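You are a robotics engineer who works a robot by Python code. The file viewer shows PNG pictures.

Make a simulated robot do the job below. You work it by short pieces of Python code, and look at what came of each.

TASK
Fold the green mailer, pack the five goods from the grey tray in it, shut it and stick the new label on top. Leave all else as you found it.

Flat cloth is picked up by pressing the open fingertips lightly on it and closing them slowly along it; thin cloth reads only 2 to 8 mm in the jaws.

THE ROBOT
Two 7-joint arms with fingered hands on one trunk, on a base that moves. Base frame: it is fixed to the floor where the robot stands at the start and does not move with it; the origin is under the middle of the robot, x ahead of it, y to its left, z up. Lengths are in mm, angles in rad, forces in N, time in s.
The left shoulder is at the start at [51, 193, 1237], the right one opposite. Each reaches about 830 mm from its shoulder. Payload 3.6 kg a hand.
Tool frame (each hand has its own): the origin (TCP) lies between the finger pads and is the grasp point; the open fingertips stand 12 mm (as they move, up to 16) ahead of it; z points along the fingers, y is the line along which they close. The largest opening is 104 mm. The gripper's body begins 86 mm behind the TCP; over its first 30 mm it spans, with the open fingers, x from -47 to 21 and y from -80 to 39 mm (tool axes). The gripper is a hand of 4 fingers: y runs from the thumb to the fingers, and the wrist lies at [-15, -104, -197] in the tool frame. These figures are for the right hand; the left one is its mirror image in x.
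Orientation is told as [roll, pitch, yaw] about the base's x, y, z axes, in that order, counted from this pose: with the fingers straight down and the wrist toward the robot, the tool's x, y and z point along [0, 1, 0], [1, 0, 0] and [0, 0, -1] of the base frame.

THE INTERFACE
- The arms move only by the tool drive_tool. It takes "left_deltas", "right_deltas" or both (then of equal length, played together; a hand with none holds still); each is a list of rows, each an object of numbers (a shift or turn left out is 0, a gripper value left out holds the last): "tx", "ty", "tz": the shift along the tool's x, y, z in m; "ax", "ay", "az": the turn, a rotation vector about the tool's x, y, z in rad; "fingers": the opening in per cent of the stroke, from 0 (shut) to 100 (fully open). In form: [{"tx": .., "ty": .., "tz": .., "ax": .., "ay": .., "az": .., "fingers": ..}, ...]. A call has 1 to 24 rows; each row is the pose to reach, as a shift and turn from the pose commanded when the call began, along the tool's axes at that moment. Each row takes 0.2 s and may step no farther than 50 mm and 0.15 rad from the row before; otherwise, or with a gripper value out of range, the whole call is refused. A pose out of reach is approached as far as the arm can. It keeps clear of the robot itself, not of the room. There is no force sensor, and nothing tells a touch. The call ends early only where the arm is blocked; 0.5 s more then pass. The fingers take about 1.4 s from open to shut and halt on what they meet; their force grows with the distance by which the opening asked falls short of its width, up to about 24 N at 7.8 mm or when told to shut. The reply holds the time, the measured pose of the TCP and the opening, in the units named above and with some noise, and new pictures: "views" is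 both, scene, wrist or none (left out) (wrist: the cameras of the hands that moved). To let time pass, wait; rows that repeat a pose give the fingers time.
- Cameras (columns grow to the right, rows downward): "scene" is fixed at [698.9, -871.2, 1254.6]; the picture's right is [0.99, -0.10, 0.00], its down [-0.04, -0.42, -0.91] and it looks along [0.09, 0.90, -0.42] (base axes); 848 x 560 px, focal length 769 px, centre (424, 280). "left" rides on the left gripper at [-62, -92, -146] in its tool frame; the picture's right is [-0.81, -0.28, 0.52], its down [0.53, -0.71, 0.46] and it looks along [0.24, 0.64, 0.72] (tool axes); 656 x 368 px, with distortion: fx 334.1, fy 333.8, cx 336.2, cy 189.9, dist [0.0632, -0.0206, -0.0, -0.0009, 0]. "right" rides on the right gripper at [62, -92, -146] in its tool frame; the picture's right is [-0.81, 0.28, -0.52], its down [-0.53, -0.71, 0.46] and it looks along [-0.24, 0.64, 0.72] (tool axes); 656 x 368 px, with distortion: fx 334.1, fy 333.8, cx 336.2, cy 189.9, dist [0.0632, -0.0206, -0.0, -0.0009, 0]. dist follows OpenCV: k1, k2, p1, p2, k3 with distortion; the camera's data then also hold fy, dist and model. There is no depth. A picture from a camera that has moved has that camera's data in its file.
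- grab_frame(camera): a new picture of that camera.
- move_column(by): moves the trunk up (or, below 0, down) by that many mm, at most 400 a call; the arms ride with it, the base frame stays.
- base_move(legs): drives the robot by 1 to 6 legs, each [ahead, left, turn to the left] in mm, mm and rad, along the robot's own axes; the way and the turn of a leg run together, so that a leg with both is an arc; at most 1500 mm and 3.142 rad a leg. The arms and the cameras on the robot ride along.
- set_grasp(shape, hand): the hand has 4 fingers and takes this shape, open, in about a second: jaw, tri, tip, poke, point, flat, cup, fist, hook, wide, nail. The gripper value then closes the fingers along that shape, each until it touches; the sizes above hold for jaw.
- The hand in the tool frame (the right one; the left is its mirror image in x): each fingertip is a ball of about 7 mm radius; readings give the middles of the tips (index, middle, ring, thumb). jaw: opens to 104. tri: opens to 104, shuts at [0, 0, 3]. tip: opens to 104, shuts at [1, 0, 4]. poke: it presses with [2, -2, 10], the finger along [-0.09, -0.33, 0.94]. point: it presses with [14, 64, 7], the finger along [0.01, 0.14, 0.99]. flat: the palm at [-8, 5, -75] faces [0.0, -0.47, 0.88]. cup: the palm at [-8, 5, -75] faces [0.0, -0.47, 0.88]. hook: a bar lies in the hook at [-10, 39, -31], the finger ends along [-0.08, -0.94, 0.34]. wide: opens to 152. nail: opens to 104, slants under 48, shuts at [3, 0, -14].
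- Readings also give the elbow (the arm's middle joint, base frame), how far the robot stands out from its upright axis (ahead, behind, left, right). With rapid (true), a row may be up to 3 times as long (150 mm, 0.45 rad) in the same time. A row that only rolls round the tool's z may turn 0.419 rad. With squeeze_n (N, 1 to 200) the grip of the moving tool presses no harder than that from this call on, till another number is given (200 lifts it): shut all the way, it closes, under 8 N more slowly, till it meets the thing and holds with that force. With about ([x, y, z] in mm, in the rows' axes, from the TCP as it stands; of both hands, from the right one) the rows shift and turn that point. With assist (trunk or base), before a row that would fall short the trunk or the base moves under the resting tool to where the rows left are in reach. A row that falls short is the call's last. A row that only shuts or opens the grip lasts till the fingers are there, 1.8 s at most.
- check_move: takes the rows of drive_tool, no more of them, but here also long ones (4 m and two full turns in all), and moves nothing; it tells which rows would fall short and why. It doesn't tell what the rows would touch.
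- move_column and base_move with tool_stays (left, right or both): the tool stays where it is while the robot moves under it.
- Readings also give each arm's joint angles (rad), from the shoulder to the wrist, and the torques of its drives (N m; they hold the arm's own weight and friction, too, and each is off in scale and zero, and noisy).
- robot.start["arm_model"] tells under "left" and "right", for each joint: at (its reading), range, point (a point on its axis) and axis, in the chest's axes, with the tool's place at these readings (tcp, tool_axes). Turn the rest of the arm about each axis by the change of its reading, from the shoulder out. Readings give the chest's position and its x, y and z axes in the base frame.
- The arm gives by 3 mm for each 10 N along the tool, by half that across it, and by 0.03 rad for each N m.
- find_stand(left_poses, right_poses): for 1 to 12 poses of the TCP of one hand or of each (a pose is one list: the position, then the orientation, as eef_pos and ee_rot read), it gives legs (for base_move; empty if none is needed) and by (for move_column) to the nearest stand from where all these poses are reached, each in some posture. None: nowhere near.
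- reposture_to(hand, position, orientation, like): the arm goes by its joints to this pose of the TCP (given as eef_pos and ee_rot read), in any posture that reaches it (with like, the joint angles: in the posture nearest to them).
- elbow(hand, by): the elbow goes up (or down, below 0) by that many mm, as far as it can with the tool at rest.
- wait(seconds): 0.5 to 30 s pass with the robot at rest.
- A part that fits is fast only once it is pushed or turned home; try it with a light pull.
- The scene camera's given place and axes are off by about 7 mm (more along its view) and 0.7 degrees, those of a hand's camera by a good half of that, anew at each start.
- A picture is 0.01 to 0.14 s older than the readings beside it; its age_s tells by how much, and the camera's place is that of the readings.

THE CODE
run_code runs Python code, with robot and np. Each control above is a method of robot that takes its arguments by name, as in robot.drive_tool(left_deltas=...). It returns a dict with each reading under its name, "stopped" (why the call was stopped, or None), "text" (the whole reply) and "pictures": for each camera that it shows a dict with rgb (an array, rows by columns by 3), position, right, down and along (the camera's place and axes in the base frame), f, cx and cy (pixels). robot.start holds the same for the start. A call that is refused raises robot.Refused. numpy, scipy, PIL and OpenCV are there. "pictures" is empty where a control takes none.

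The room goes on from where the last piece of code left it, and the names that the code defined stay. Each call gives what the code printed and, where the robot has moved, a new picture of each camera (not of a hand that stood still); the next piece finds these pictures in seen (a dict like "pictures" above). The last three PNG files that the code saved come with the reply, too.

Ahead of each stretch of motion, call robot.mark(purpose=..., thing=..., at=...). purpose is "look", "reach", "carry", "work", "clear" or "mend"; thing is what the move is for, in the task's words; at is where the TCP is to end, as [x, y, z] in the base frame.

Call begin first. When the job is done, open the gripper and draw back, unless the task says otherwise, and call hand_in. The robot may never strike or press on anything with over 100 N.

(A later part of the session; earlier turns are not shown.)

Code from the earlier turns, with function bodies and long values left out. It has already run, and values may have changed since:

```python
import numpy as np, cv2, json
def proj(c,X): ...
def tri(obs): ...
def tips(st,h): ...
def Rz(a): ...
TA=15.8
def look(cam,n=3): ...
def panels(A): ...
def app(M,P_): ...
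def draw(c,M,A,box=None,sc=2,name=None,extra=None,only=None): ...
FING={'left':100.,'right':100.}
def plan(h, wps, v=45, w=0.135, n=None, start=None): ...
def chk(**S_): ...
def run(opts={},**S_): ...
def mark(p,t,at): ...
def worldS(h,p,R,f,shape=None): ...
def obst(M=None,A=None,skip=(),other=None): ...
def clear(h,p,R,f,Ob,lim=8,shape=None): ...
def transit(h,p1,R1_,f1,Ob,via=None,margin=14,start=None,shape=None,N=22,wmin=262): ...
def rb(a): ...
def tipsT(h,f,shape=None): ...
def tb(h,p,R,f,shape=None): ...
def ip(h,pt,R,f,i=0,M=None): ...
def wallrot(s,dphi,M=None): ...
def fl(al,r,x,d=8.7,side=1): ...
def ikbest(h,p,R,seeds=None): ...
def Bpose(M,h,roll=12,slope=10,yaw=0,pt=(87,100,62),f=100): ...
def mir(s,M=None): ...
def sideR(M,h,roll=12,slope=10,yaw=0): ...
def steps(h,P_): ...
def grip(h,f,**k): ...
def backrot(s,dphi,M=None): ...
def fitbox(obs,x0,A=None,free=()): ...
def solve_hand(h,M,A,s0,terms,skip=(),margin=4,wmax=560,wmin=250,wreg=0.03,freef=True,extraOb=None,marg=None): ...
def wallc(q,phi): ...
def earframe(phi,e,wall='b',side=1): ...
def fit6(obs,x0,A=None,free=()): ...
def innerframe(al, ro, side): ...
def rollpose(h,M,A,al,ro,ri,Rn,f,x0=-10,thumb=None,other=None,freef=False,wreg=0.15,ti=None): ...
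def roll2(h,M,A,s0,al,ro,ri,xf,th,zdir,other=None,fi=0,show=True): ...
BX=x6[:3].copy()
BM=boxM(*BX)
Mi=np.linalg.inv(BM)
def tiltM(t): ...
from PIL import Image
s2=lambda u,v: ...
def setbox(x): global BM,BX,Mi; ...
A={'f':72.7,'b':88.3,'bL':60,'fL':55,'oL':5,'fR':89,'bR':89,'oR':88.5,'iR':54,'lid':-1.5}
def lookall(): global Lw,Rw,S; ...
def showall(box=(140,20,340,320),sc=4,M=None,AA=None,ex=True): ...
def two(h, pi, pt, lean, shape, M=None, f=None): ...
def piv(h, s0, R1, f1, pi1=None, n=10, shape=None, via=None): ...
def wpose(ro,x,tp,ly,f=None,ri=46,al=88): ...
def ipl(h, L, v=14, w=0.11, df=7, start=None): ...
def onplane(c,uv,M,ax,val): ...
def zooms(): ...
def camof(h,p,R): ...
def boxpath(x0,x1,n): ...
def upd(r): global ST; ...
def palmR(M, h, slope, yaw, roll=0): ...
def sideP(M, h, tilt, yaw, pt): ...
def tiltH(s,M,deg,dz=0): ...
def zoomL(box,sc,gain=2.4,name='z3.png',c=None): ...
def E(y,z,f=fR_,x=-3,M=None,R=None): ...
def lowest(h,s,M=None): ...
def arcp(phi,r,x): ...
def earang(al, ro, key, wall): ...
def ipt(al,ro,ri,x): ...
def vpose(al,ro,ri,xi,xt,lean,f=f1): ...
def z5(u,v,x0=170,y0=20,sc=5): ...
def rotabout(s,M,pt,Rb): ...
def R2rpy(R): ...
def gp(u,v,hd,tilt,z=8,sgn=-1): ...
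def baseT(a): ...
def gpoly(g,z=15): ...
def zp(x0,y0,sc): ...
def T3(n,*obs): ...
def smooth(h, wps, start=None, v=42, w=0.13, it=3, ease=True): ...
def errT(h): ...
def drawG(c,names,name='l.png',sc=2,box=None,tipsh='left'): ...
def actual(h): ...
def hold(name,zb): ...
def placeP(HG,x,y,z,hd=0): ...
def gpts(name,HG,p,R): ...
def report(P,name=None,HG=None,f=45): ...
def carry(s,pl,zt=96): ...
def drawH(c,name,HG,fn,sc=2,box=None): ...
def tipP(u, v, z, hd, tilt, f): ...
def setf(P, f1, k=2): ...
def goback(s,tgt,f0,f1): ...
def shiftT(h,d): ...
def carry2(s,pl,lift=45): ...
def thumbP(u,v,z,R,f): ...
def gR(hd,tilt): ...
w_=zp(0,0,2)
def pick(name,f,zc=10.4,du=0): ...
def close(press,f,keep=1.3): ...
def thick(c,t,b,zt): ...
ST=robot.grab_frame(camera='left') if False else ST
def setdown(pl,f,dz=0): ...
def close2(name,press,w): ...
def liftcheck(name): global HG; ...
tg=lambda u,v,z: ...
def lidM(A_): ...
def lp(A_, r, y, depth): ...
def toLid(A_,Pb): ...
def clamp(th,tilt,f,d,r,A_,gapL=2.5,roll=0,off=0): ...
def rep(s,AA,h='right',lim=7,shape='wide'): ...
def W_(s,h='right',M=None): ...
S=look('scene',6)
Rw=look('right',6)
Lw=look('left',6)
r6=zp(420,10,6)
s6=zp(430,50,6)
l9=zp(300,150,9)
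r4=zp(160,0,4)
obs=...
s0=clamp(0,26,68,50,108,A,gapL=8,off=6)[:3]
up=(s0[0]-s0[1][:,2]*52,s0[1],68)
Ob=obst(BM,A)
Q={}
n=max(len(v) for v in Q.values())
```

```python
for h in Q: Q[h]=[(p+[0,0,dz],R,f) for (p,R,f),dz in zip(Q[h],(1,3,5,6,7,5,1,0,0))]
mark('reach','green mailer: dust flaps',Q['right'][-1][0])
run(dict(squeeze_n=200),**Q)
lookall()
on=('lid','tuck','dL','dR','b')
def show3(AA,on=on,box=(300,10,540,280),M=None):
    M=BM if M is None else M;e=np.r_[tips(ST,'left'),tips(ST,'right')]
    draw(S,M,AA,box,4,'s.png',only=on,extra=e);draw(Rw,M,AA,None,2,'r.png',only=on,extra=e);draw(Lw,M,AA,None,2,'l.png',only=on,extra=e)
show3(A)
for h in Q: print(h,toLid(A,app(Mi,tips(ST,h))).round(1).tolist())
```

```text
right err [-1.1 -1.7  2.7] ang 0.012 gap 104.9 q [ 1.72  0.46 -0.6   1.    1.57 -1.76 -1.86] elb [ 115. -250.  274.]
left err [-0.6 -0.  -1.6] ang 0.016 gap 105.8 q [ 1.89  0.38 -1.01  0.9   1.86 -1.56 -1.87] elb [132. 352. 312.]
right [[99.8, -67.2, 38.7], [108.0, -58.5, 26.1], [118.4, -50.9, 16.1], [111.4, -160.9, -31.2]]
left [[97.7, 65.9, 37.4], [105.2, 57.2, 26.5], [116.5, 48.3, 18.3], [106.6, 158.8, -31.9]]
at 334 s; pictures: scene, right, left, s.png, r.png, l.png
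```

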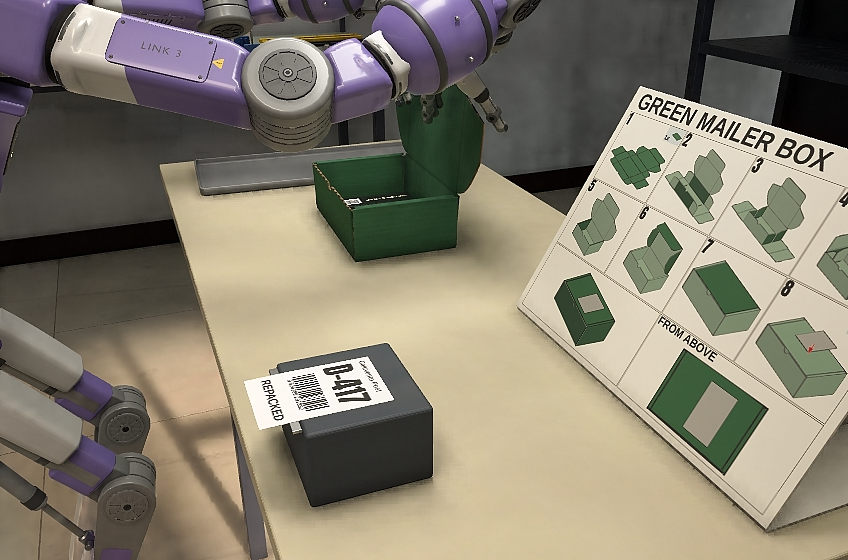

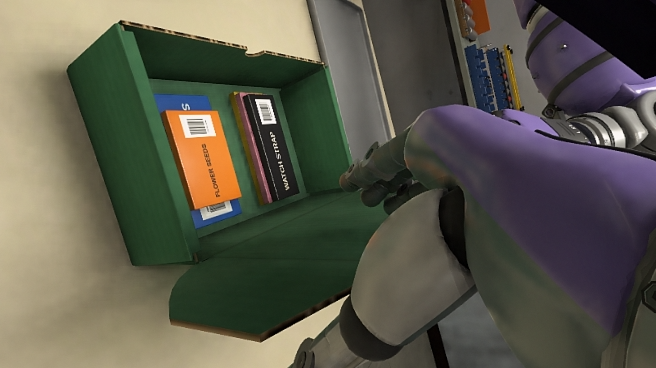

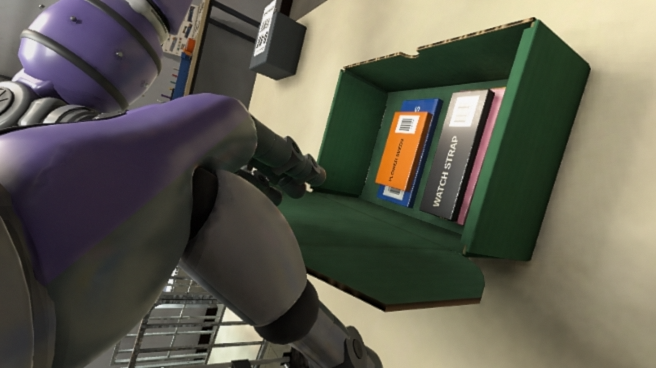

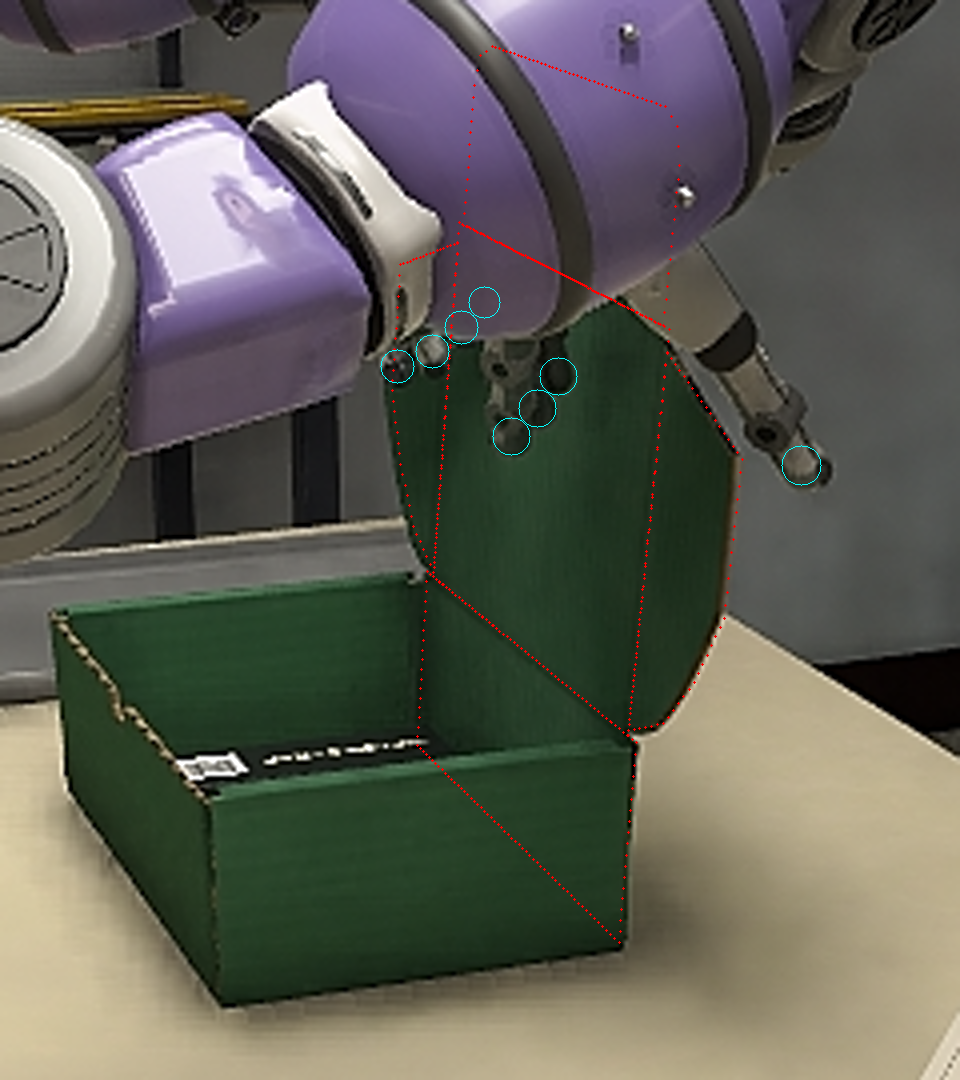

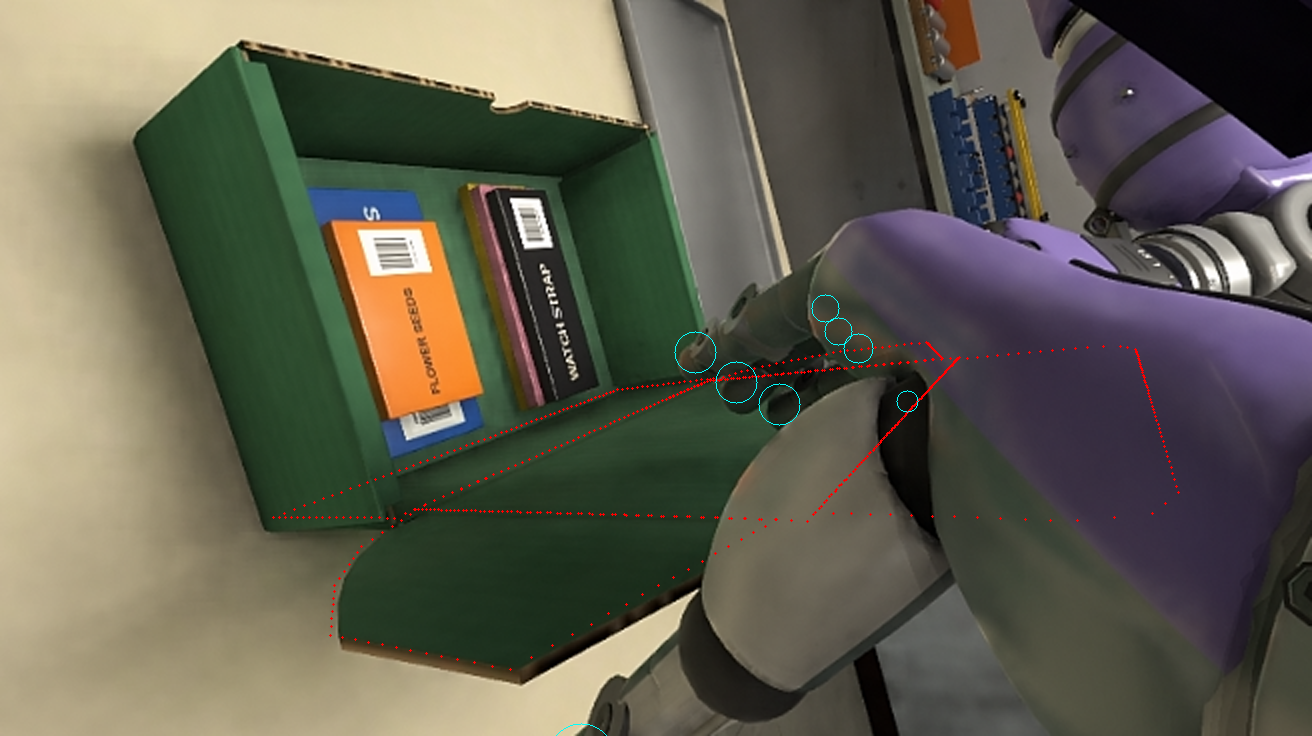

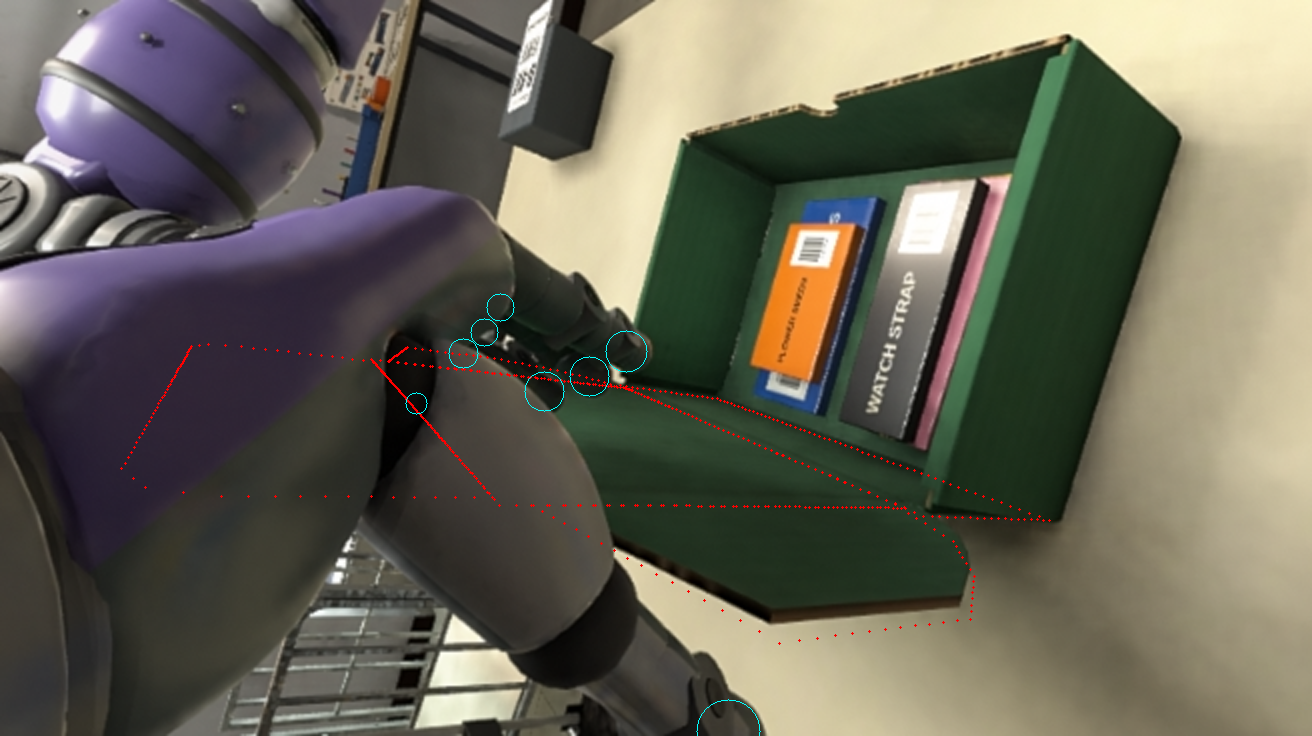

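```python
ths=np.r_[0,np.arange(8,97,8)];FOLD=[]
for i,th in enumerate(ths):
    a=i/12;s=clamp(th,26-2*a,64-4*i,50-12*a**1.3,106-4*a,A,gapL=1.5+2.5*a**4)
    FOLD.append(s[:3]);print(th,'yaw%.0f'%s[3],s[0].round(),rep(s,{**A,'dR':th}))
eo={'right':Rz(TA)@np.array([0,1.0,-2.2]),'left':Rz(TA)@np.array([0,0,1.2])}
def both(L): return {h:[(lambda w:(w[0]+eo[h],w[1],w[2]))(W_(s,h)) for s in L] for h in ('left','right')}
Q=both(FOLD);print(steps('left',Q['left']),steps('right',Q['right']));chk(**Q)
```

```text
0 yaw29 [  88. -111.  183.] [[97, -64, 33], [105, -56, 20], [117, -49, 10], [106, -160, -26]] f64 ymax-42 W551 lid:f2_9 1, dR:th_5 -0
8 yaw26 [  83. -114.  183.] [[97, -69, 34], [105, -62, 21], [117, -55, 10], [106, -162, -17]] f60 ymax-48 W539 lid:f2_9 2, dR:th_5 -0
16 yaw23 [  78. -116.  184.] [[98, -72, 34], [106, -66, 21], [118, -60, 10], [105, -163, -8]] f56 ymax-53 W526 lid:f2_9 2, dR:th_6 -0
24 yaw19 [  74. -118.  184.] [[98, -75, 35], [106, -69, 21], [118, -64, 10], [105, -162, 0]] f52 ymax-56 W513 lid:f2_9 1, dR:th_6 -0
32 yaw16 [  70. -118.  185.] [[98, -77, 36], [107, -72, 21], [118, -68, 10], [105, -160, 8]] f48 ymax-57 W499 lid:f2_9 2, dR:th_6 -0
40 yaw12 [  66. -117.  185.] [[99, -78, 36], [107, -74, 22], [119, -71, 10], [104, -157, 15]] f44 ymax-56 W485 lid:f2_9 2, dR:th_6 -0
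48 yaw8 [  62. -115.  186.] [[99, -78, 37], [107, -76, 22], [119, -73, 10], [104, -153, 22]] f40 ymax-54 W471 lid:f2_9 2, dR:th_6 -0
56 yaw4 [  59. -112.  186.] [[99, -78, 37], [107, -77, 22], [119, -75, 10], [104, -147, 28]] f36 ymax-52 W457 lid:f2_9 2, dR:th_6 -0
64 yaw0 [  57. -109.  186.] [[99, -77, 37], [107, -77, 23], [119, -76, 10], [103, -141, 32]] f32 ymax-50 W445 lid:f2_9 2, dR:th_6 -0
72 yaw-3 [  55. -105.  186.] [[99, -76, 38], [107, -77, 23], [119, -77, 10], [103, -134, 36]] f28 ymax-47 W435 lid:f2_9 2, dR:th_6 -0
80 yaw-5 [  54. -100.  186.] [[99, -75, 38], [107, -76, 23], [119, -76, 11], [103, -126, 38]] f24 ymax-44 W428 lid:f2_9 3, dR:th_6 -0
88 yaw-6 [ 53. -96. 186.] [[99, -74, 39], [107, -75, 24], [118, -76, 11], [102, -119, 39]] f20 ymax-42 W425 lid:f2_9 3, dR:th_9 -0
96 yaw-6 [ 53. -94. 185.] [[98, -74, 39], [107, -76, 24], [118, -76, 12], [102, -114, 39]] f16 ymax-41 W426 lid:f2_9 4, dR:th_9 -0
(np.float64(5.9), np.float64(0.1)) (np.float64(5.9), np.float64(0.1))
13 rows: every row is in reach
left fingertips at the last pose, as now bent (base frame): [[793.0, 316.0, 981.0], [808.0, 321.0, 987.0], [821.0, 323.0, 997.0], [758.0, 427.0, 985.0]]
right fingertips at the last pose, as now bent (base frame): [[810.0, 246.0, 981.0], [826.0, 249.0, 987.0], [839.0, 251.0, 997.0], [831.0, 131.0, 985.0]]
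at 334 s; pictures: scene
```

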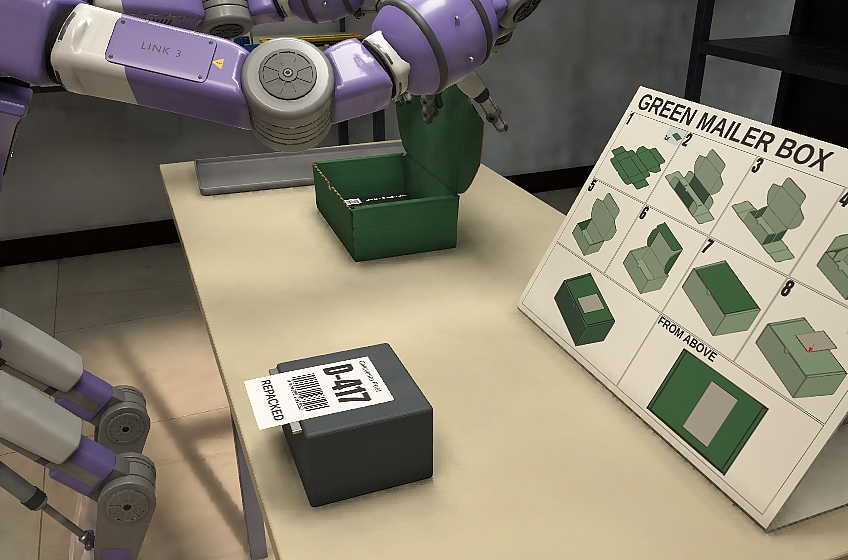

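```python
mark('work','green mailer: dust flaps',Q['right'][-1][0])
run(**{h:Q[h][:7] for h in Q})
lookall();AA={**A,'dL':48,'dR':48};show3(AA)
for h in Q: print(h,toLid(A,app(Mi,tips(ST,h))).round(1).tolist())
```

```text
left err [ 0.2  0.3 -1.9] ang 0.019 gap 66.2 q [ 1.82  0.63 -1.08  1.46  1.68 -1.2  -1.16] elb [ 99. 425. 295.]
right err [-1.8 -1.5  2.9] ang 0.013 gap 69.7 q [ 1.52  0.64 -0.56  1.54  1.45 -1.5  -1.22] elb [  67. -301.  232.]
left [[97.7, 78.8, 36.8], [107.0, 75.3, 22.3], [118.8, 78.2, 9.3], [103.5, 160.8, 19.8]]
right [[98.4, -86.4, 37.6], [109.0, -81.4, 23.4], [118.9, -75.7, 12.0], [102.9, -150.7, 21.7]]
at 337 s; pictures: scene, right, left, s.png, r.png, l.png
```

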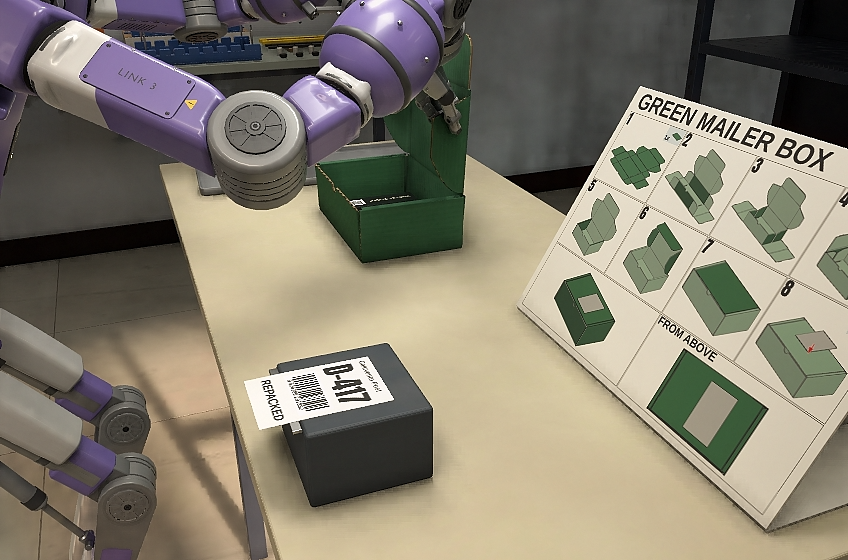

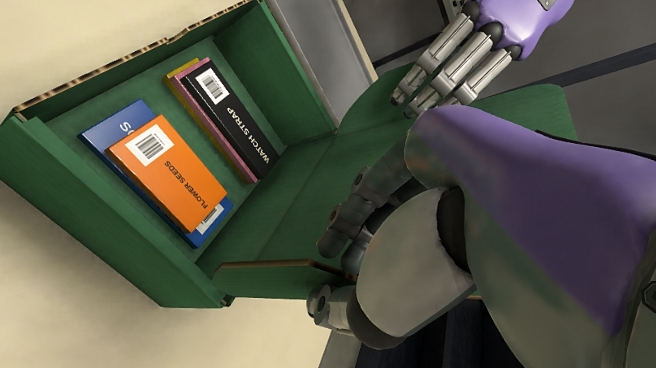

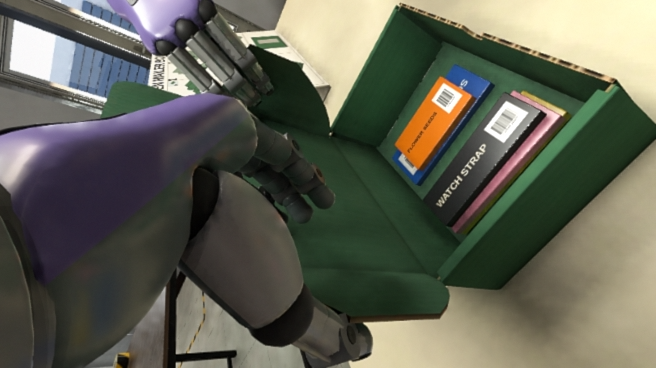

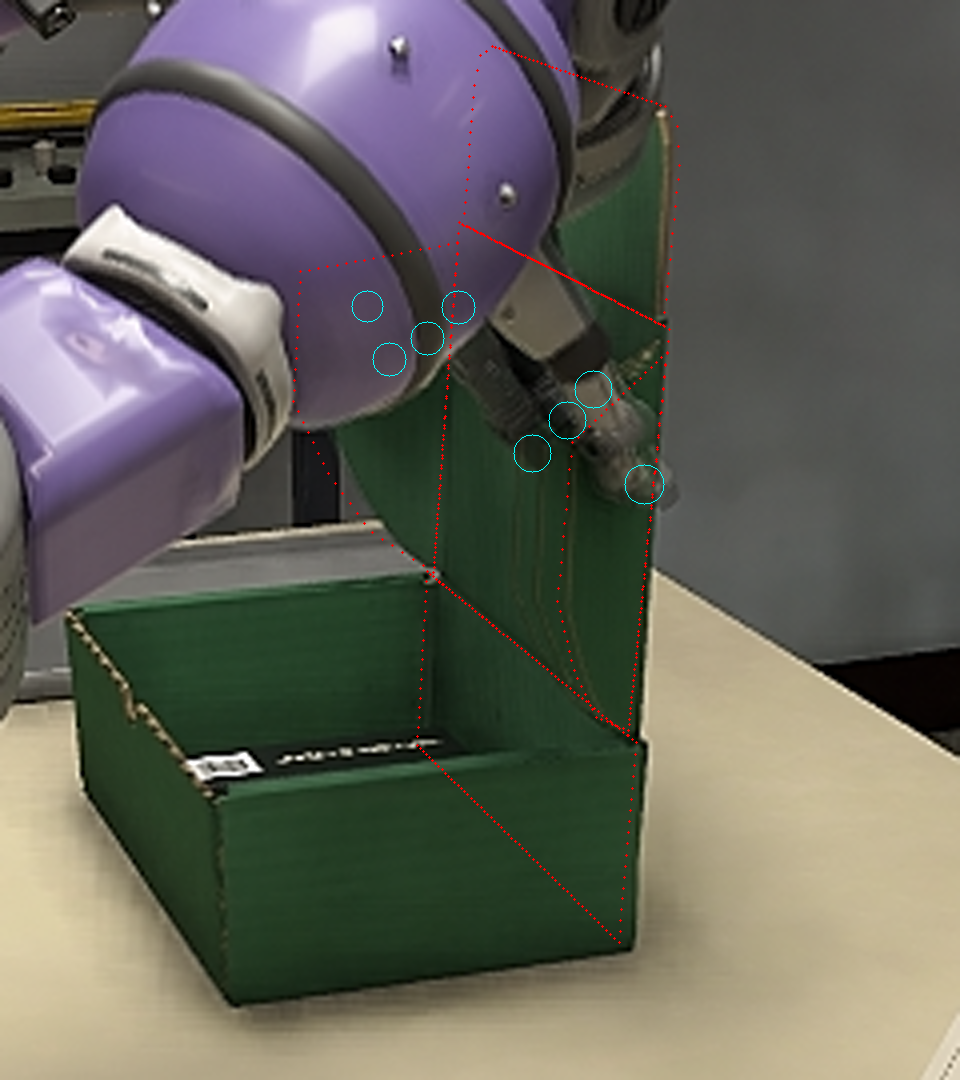

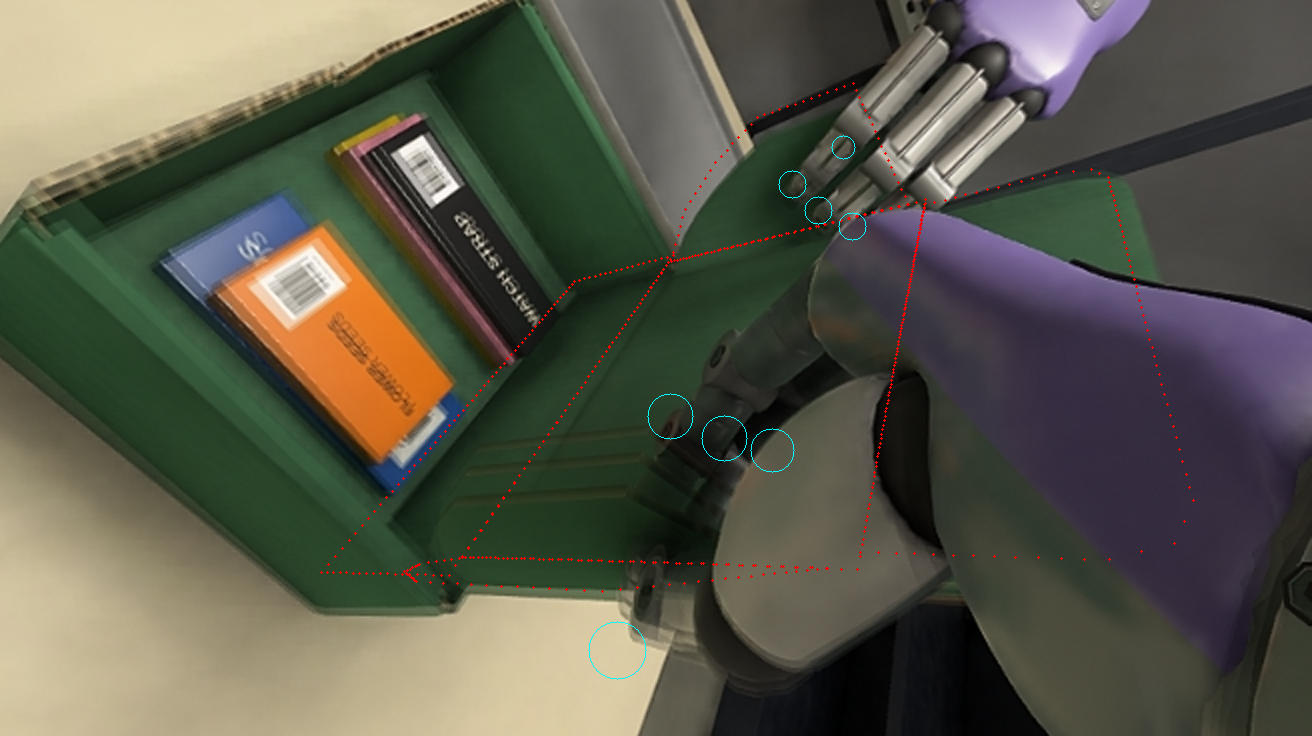

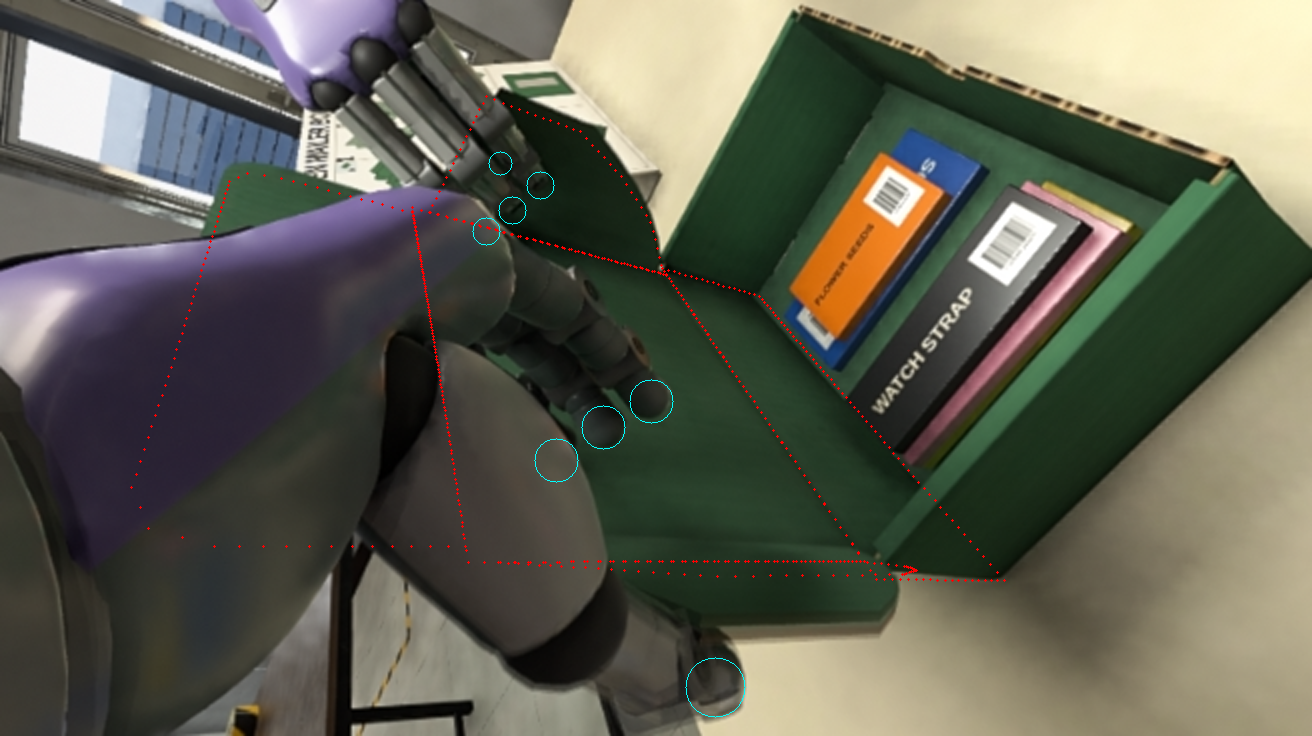

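```python
def fresh():
    r=robot.grab_frame(camera='scene')
    if 'left_eef_pos' in r:
        for k in r:
            if k not in('pictures','text'): ST[k]=r[k]
    return r
r=fresh();print([k for k in r][:8],r.get('time'))
for h in Q: print(h,ST[h+'_finger_gap'],ST[h+'_fingertips'],toLid(A,app(Mi,tips(ST,h))).round(1).tolist(),errT(h))
lookall();show3(AA)
```

```text
['stopped', 'text', 'taken', 'pictures'] None
left 66.2 [[-6.3, 37.2, 4.6], [11.2, 38.5, 3.8], [27.8, 33.7, -0.4], [0.4, -46.4, 2.0]] [[97.7, 78.8, 36.8], [107.0, 75.3, 22.3], [118.8, 78.2, 9.3], [103.5, 160.8, 19.8]] [ 0.2  0.3 -1.9]
right 69.7 [[6.8, 29.9, 4.3], [-11.3, 32.7, 2.6], [-26.8, 36.7, 0.1], [-1.1, -36.1, 5.3]] [[98.4, -86.4, 37.6], [109.0, -81.4, 23.4], [118.9, -75.7, 12.0], [102.9, -150.7, 21.7]] [-1.8 -1.5  2.9]
at 337 s; pictures: s.png, r.png, l.png
```

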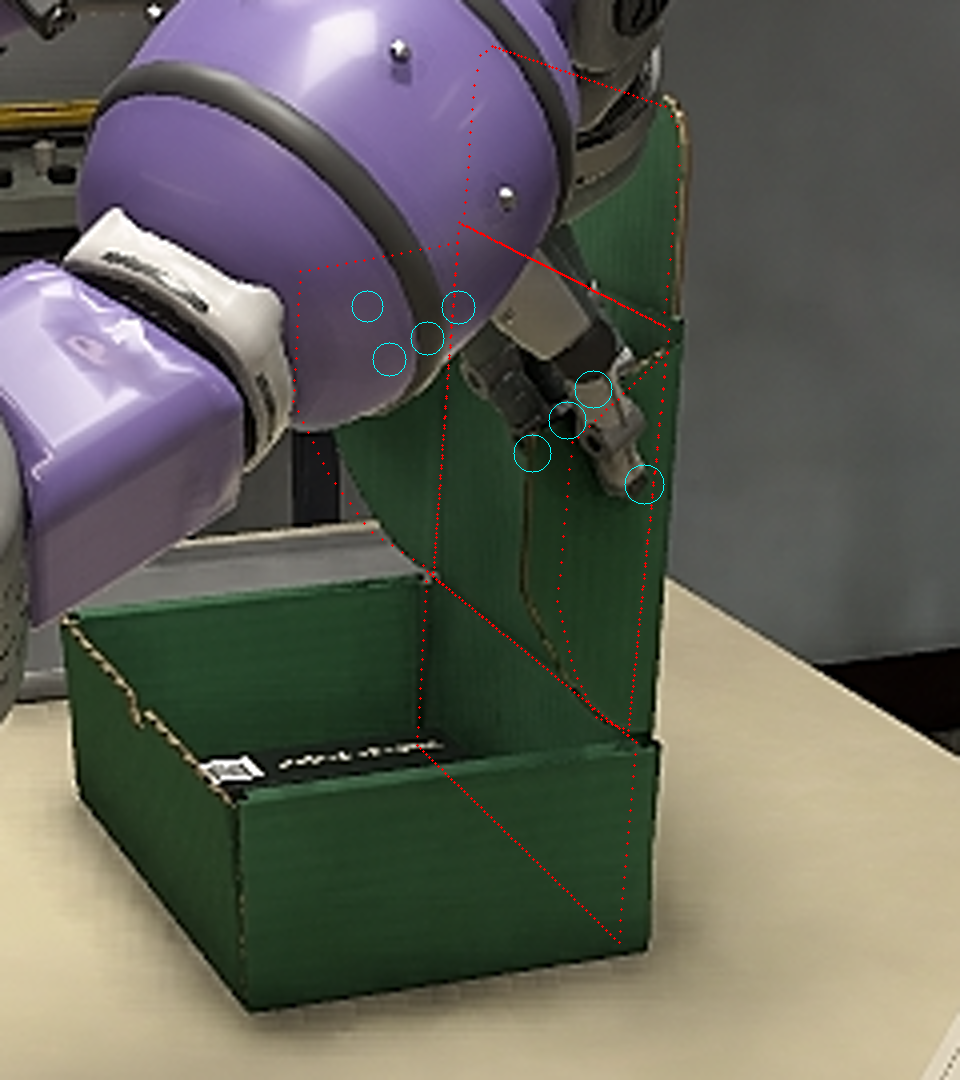

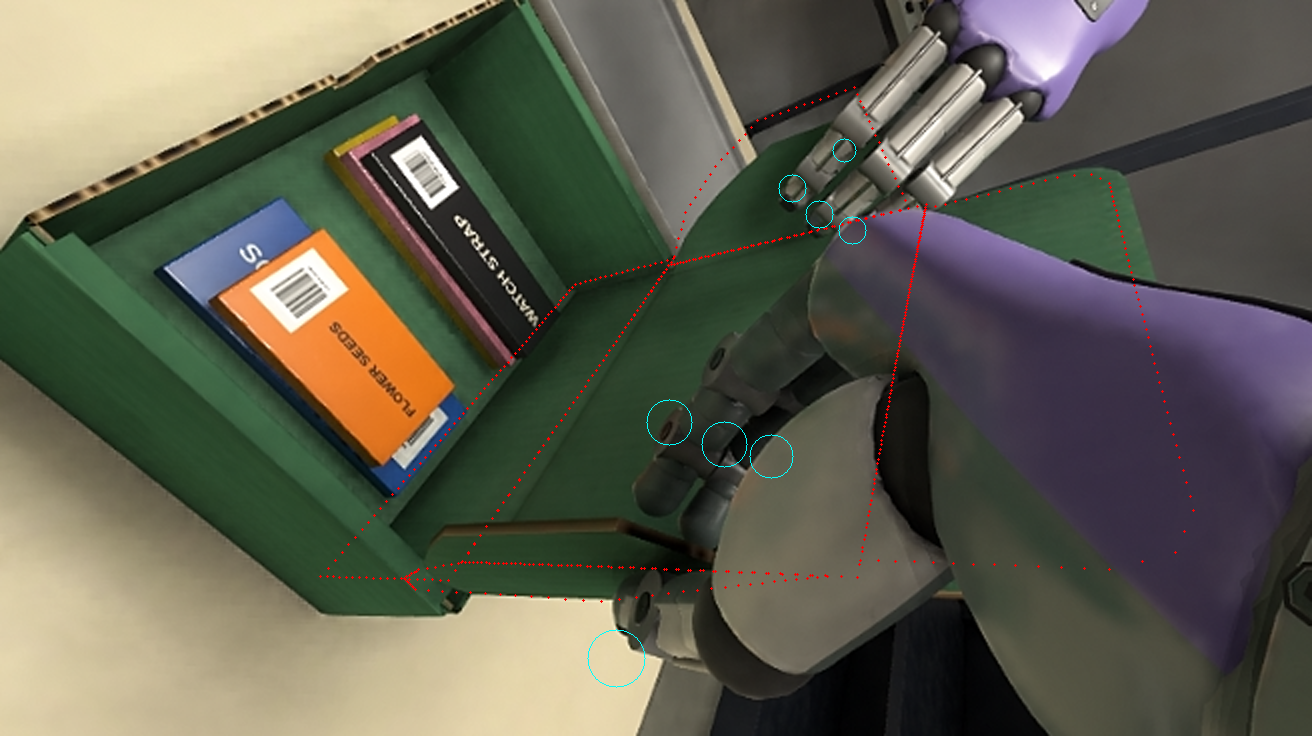

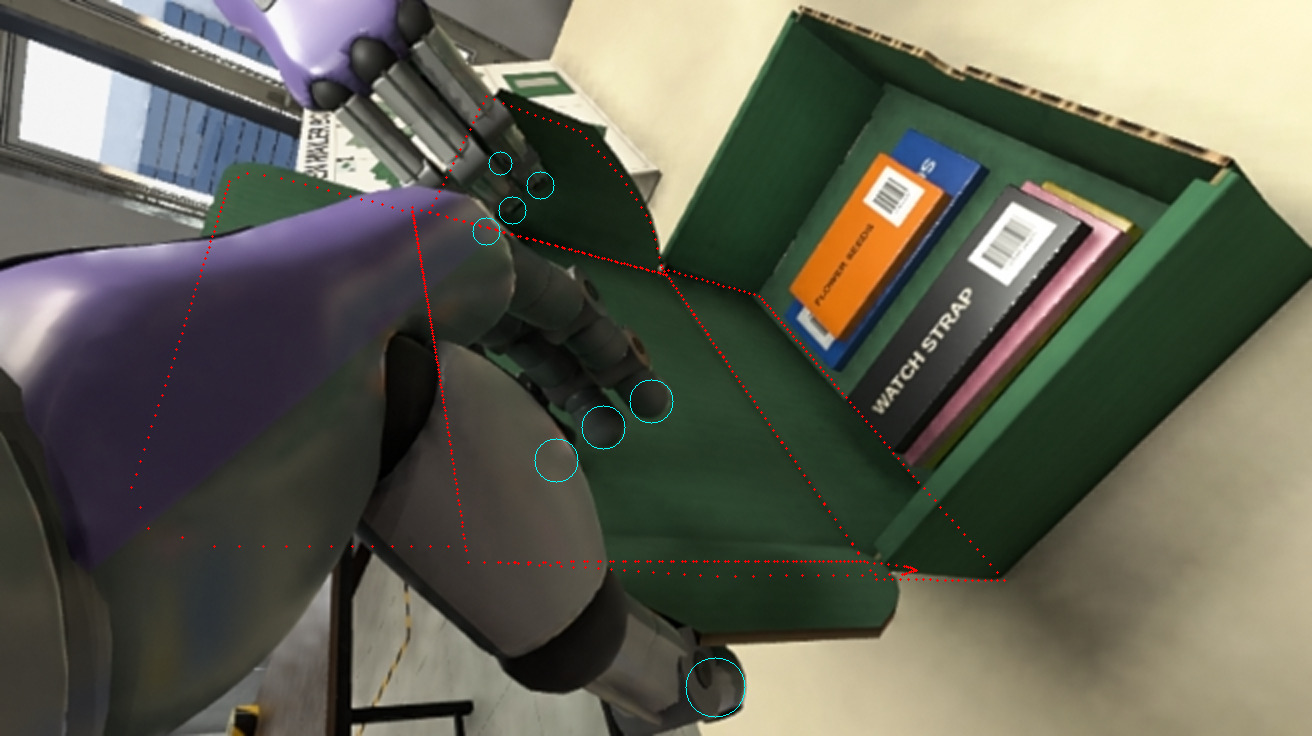

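```python
r=robot.check_move(left_deltas=[{}],right_deltas=[{}]);print(r['text']);print([k for k in r])
S=look('scene',5);Rw=look('right',5);Lw=look('left',5)
Image.fromarray(cv2.resize(S['rgb'][20:280,300:490],None,fx=5,fy=5,interpolation=cv2.INTER_LANCZOS4)).save('z3.png')
zoomL((0,0,656,368),2,1.7,'z4.png',Rw);zoomL((0,0,656,368),2,1.7,'z5.png',Lw)
```

```text
every row is in reach
left fingertips at the last pose, as now bent (base frame): [[782.0, 357.0, 980.0], [797.0, 358.0, 987.0], [810.0, 358.0, 998.0], [779.0, 440.0, 984.0]]
right fingertips at the last pose, as now bent (base frame): [[830.0, 178.0, 982.0], [845.0, 182.0, 989.0], [858.0, 185.0, 998.0], [847.0, 152.0, 985.0]]
['stopped', 'text', 'every row is in reach', 'left fingertips at the last pose, as now bent (base frame)', 'right fingertips at the last pose, as now bent (base frame)', 'pictures']
at 337 s; pictures: scene, z3.png, z4.png, z5.png
```

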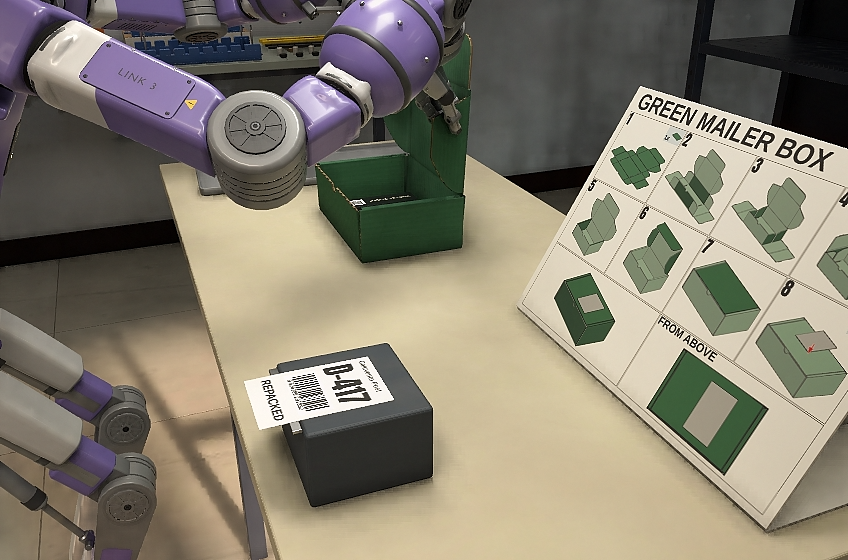

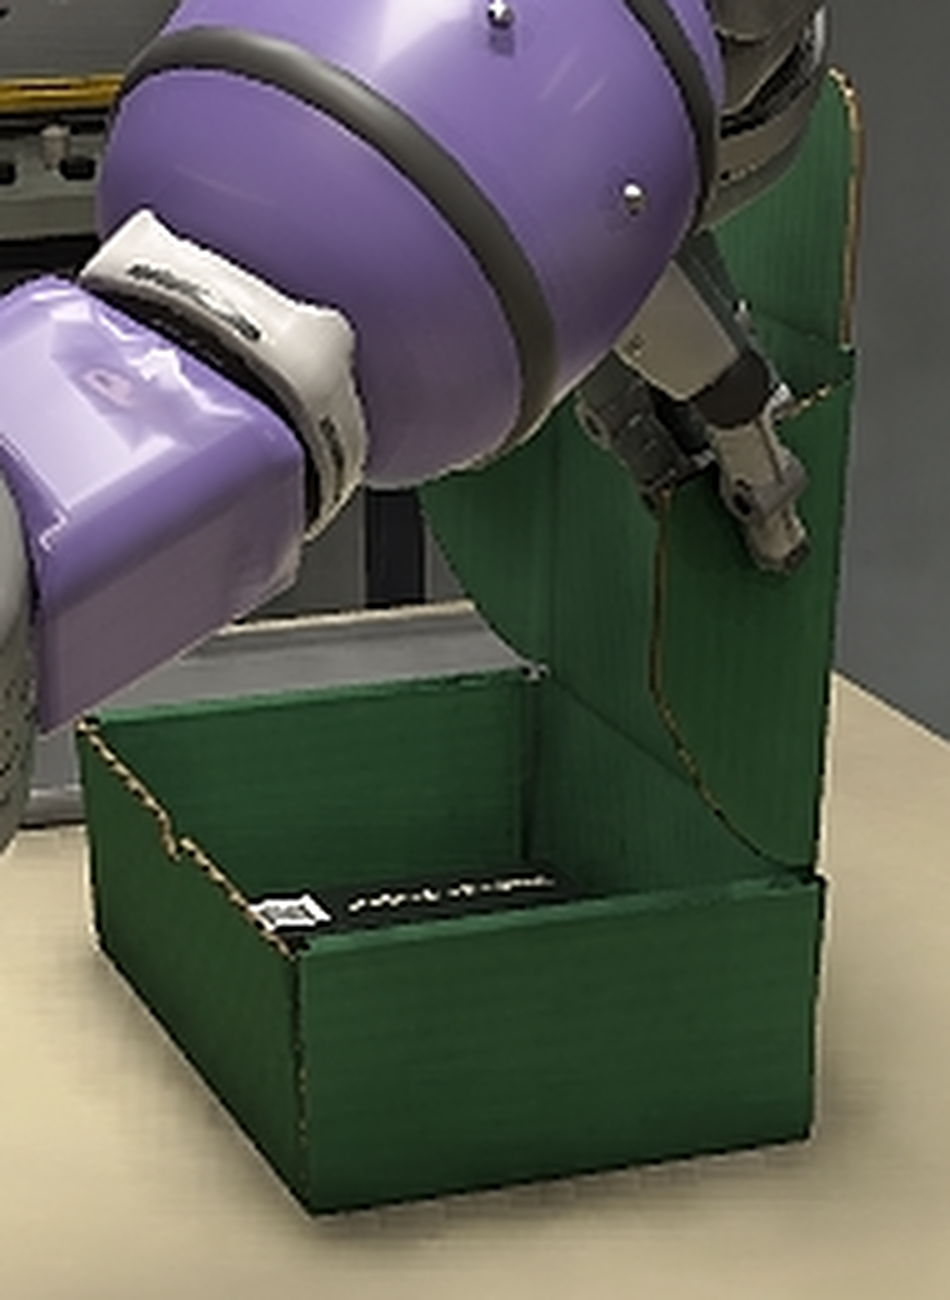

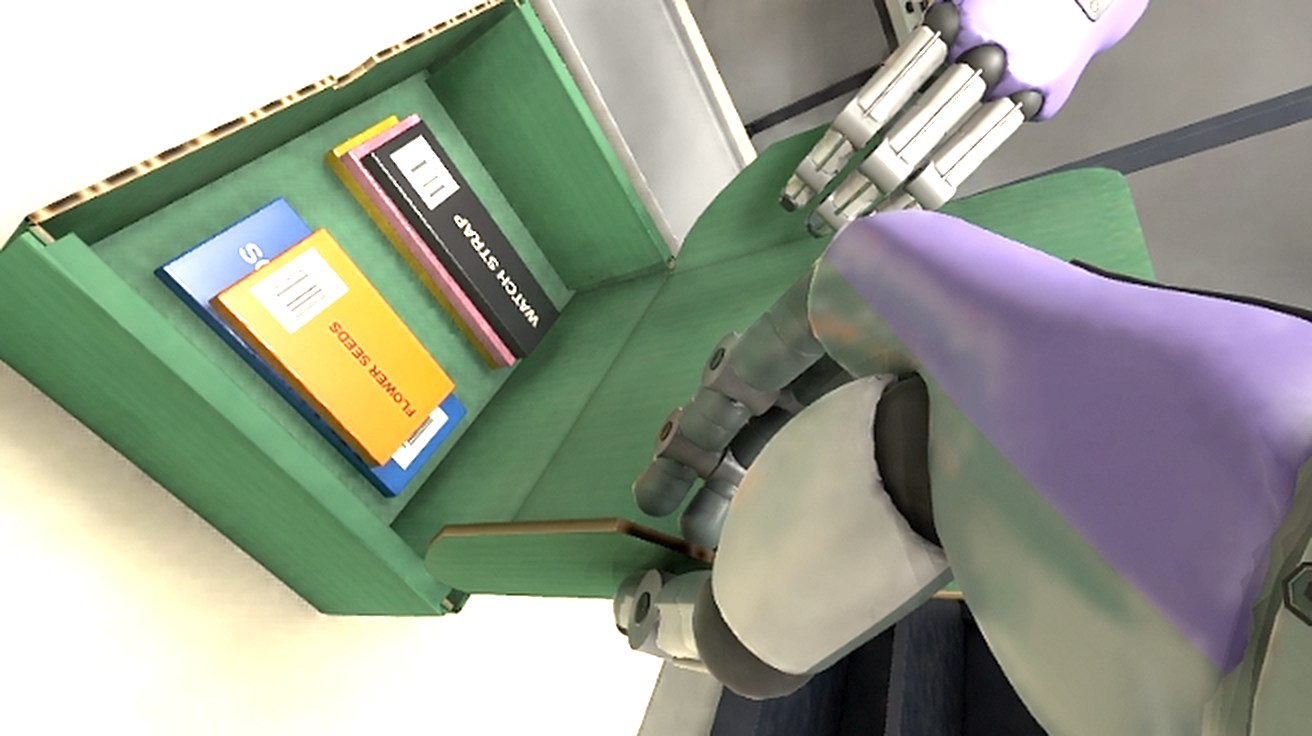

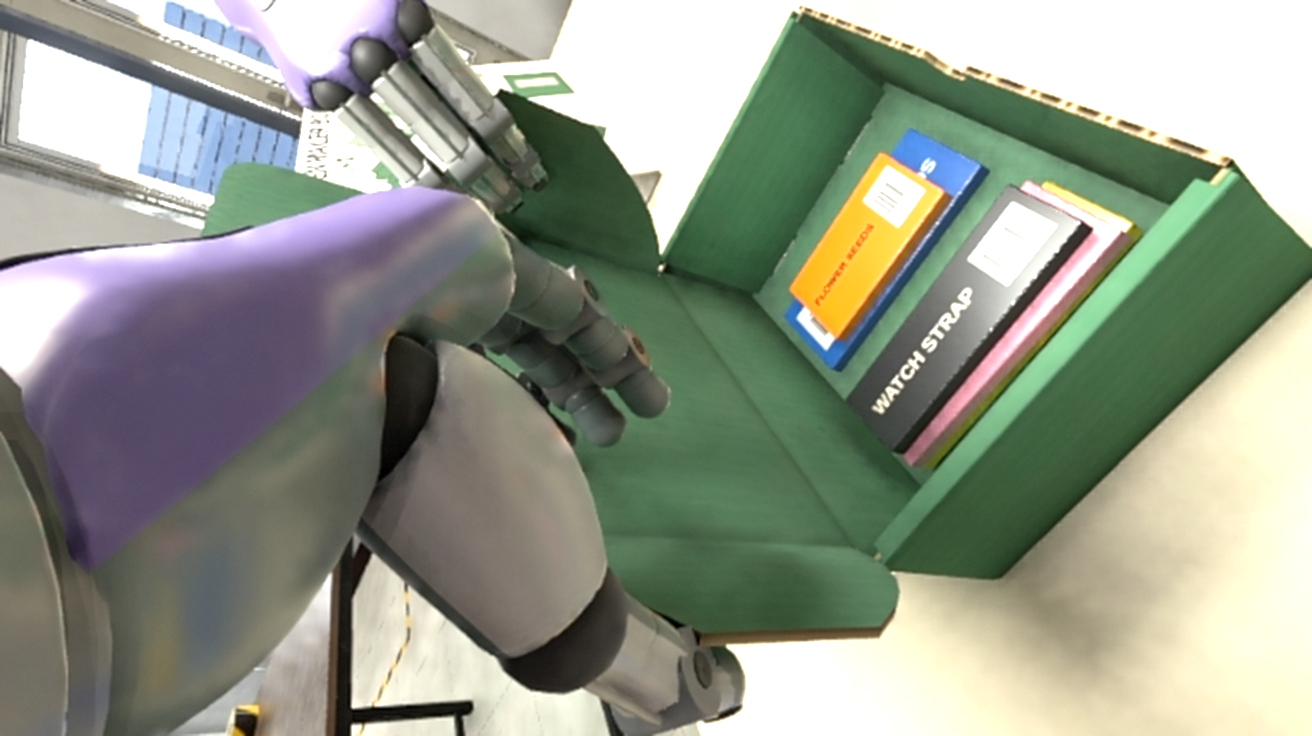

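```python
import inspect
lookall()
Image.fromarray(S['rgb']).save('s.png')
zoomL((0,0,656,368),2,1.3,'r.png',Rw);zoomL((0,0,656,368),2,1.3,'l.png',Lw)
r=robot.check_move(left_deltas=[{}],right_deltas=[{}]);print(r['text']); print(r.keys())
```

```text
every row is in reach
left fingertips at the last pose, as now bent (base frame): [[782.0, 357.0, 980.0], [797.0, 358.0, 987.0], [810.0, 358.0, 998.0], [779.0, 440.0, 984.0]]
right fingertips at the last pose, as now bent (base frame): [[830.0, 178.0, 982.0], [845.0, 182.0, 989.0], [858.0, 185.0, 998.0], [847.0, 152.0, 985.0]]
dict_keys(['stopped', 'text', 'every row is in reach', 'left fingertips at the last pose, as now bent (base frame)', 'right fingertips at the last pose, as now bent (base frame)', 'pictures'])
at 337 s; pictures: scene, s.png, r.png, l.png
```

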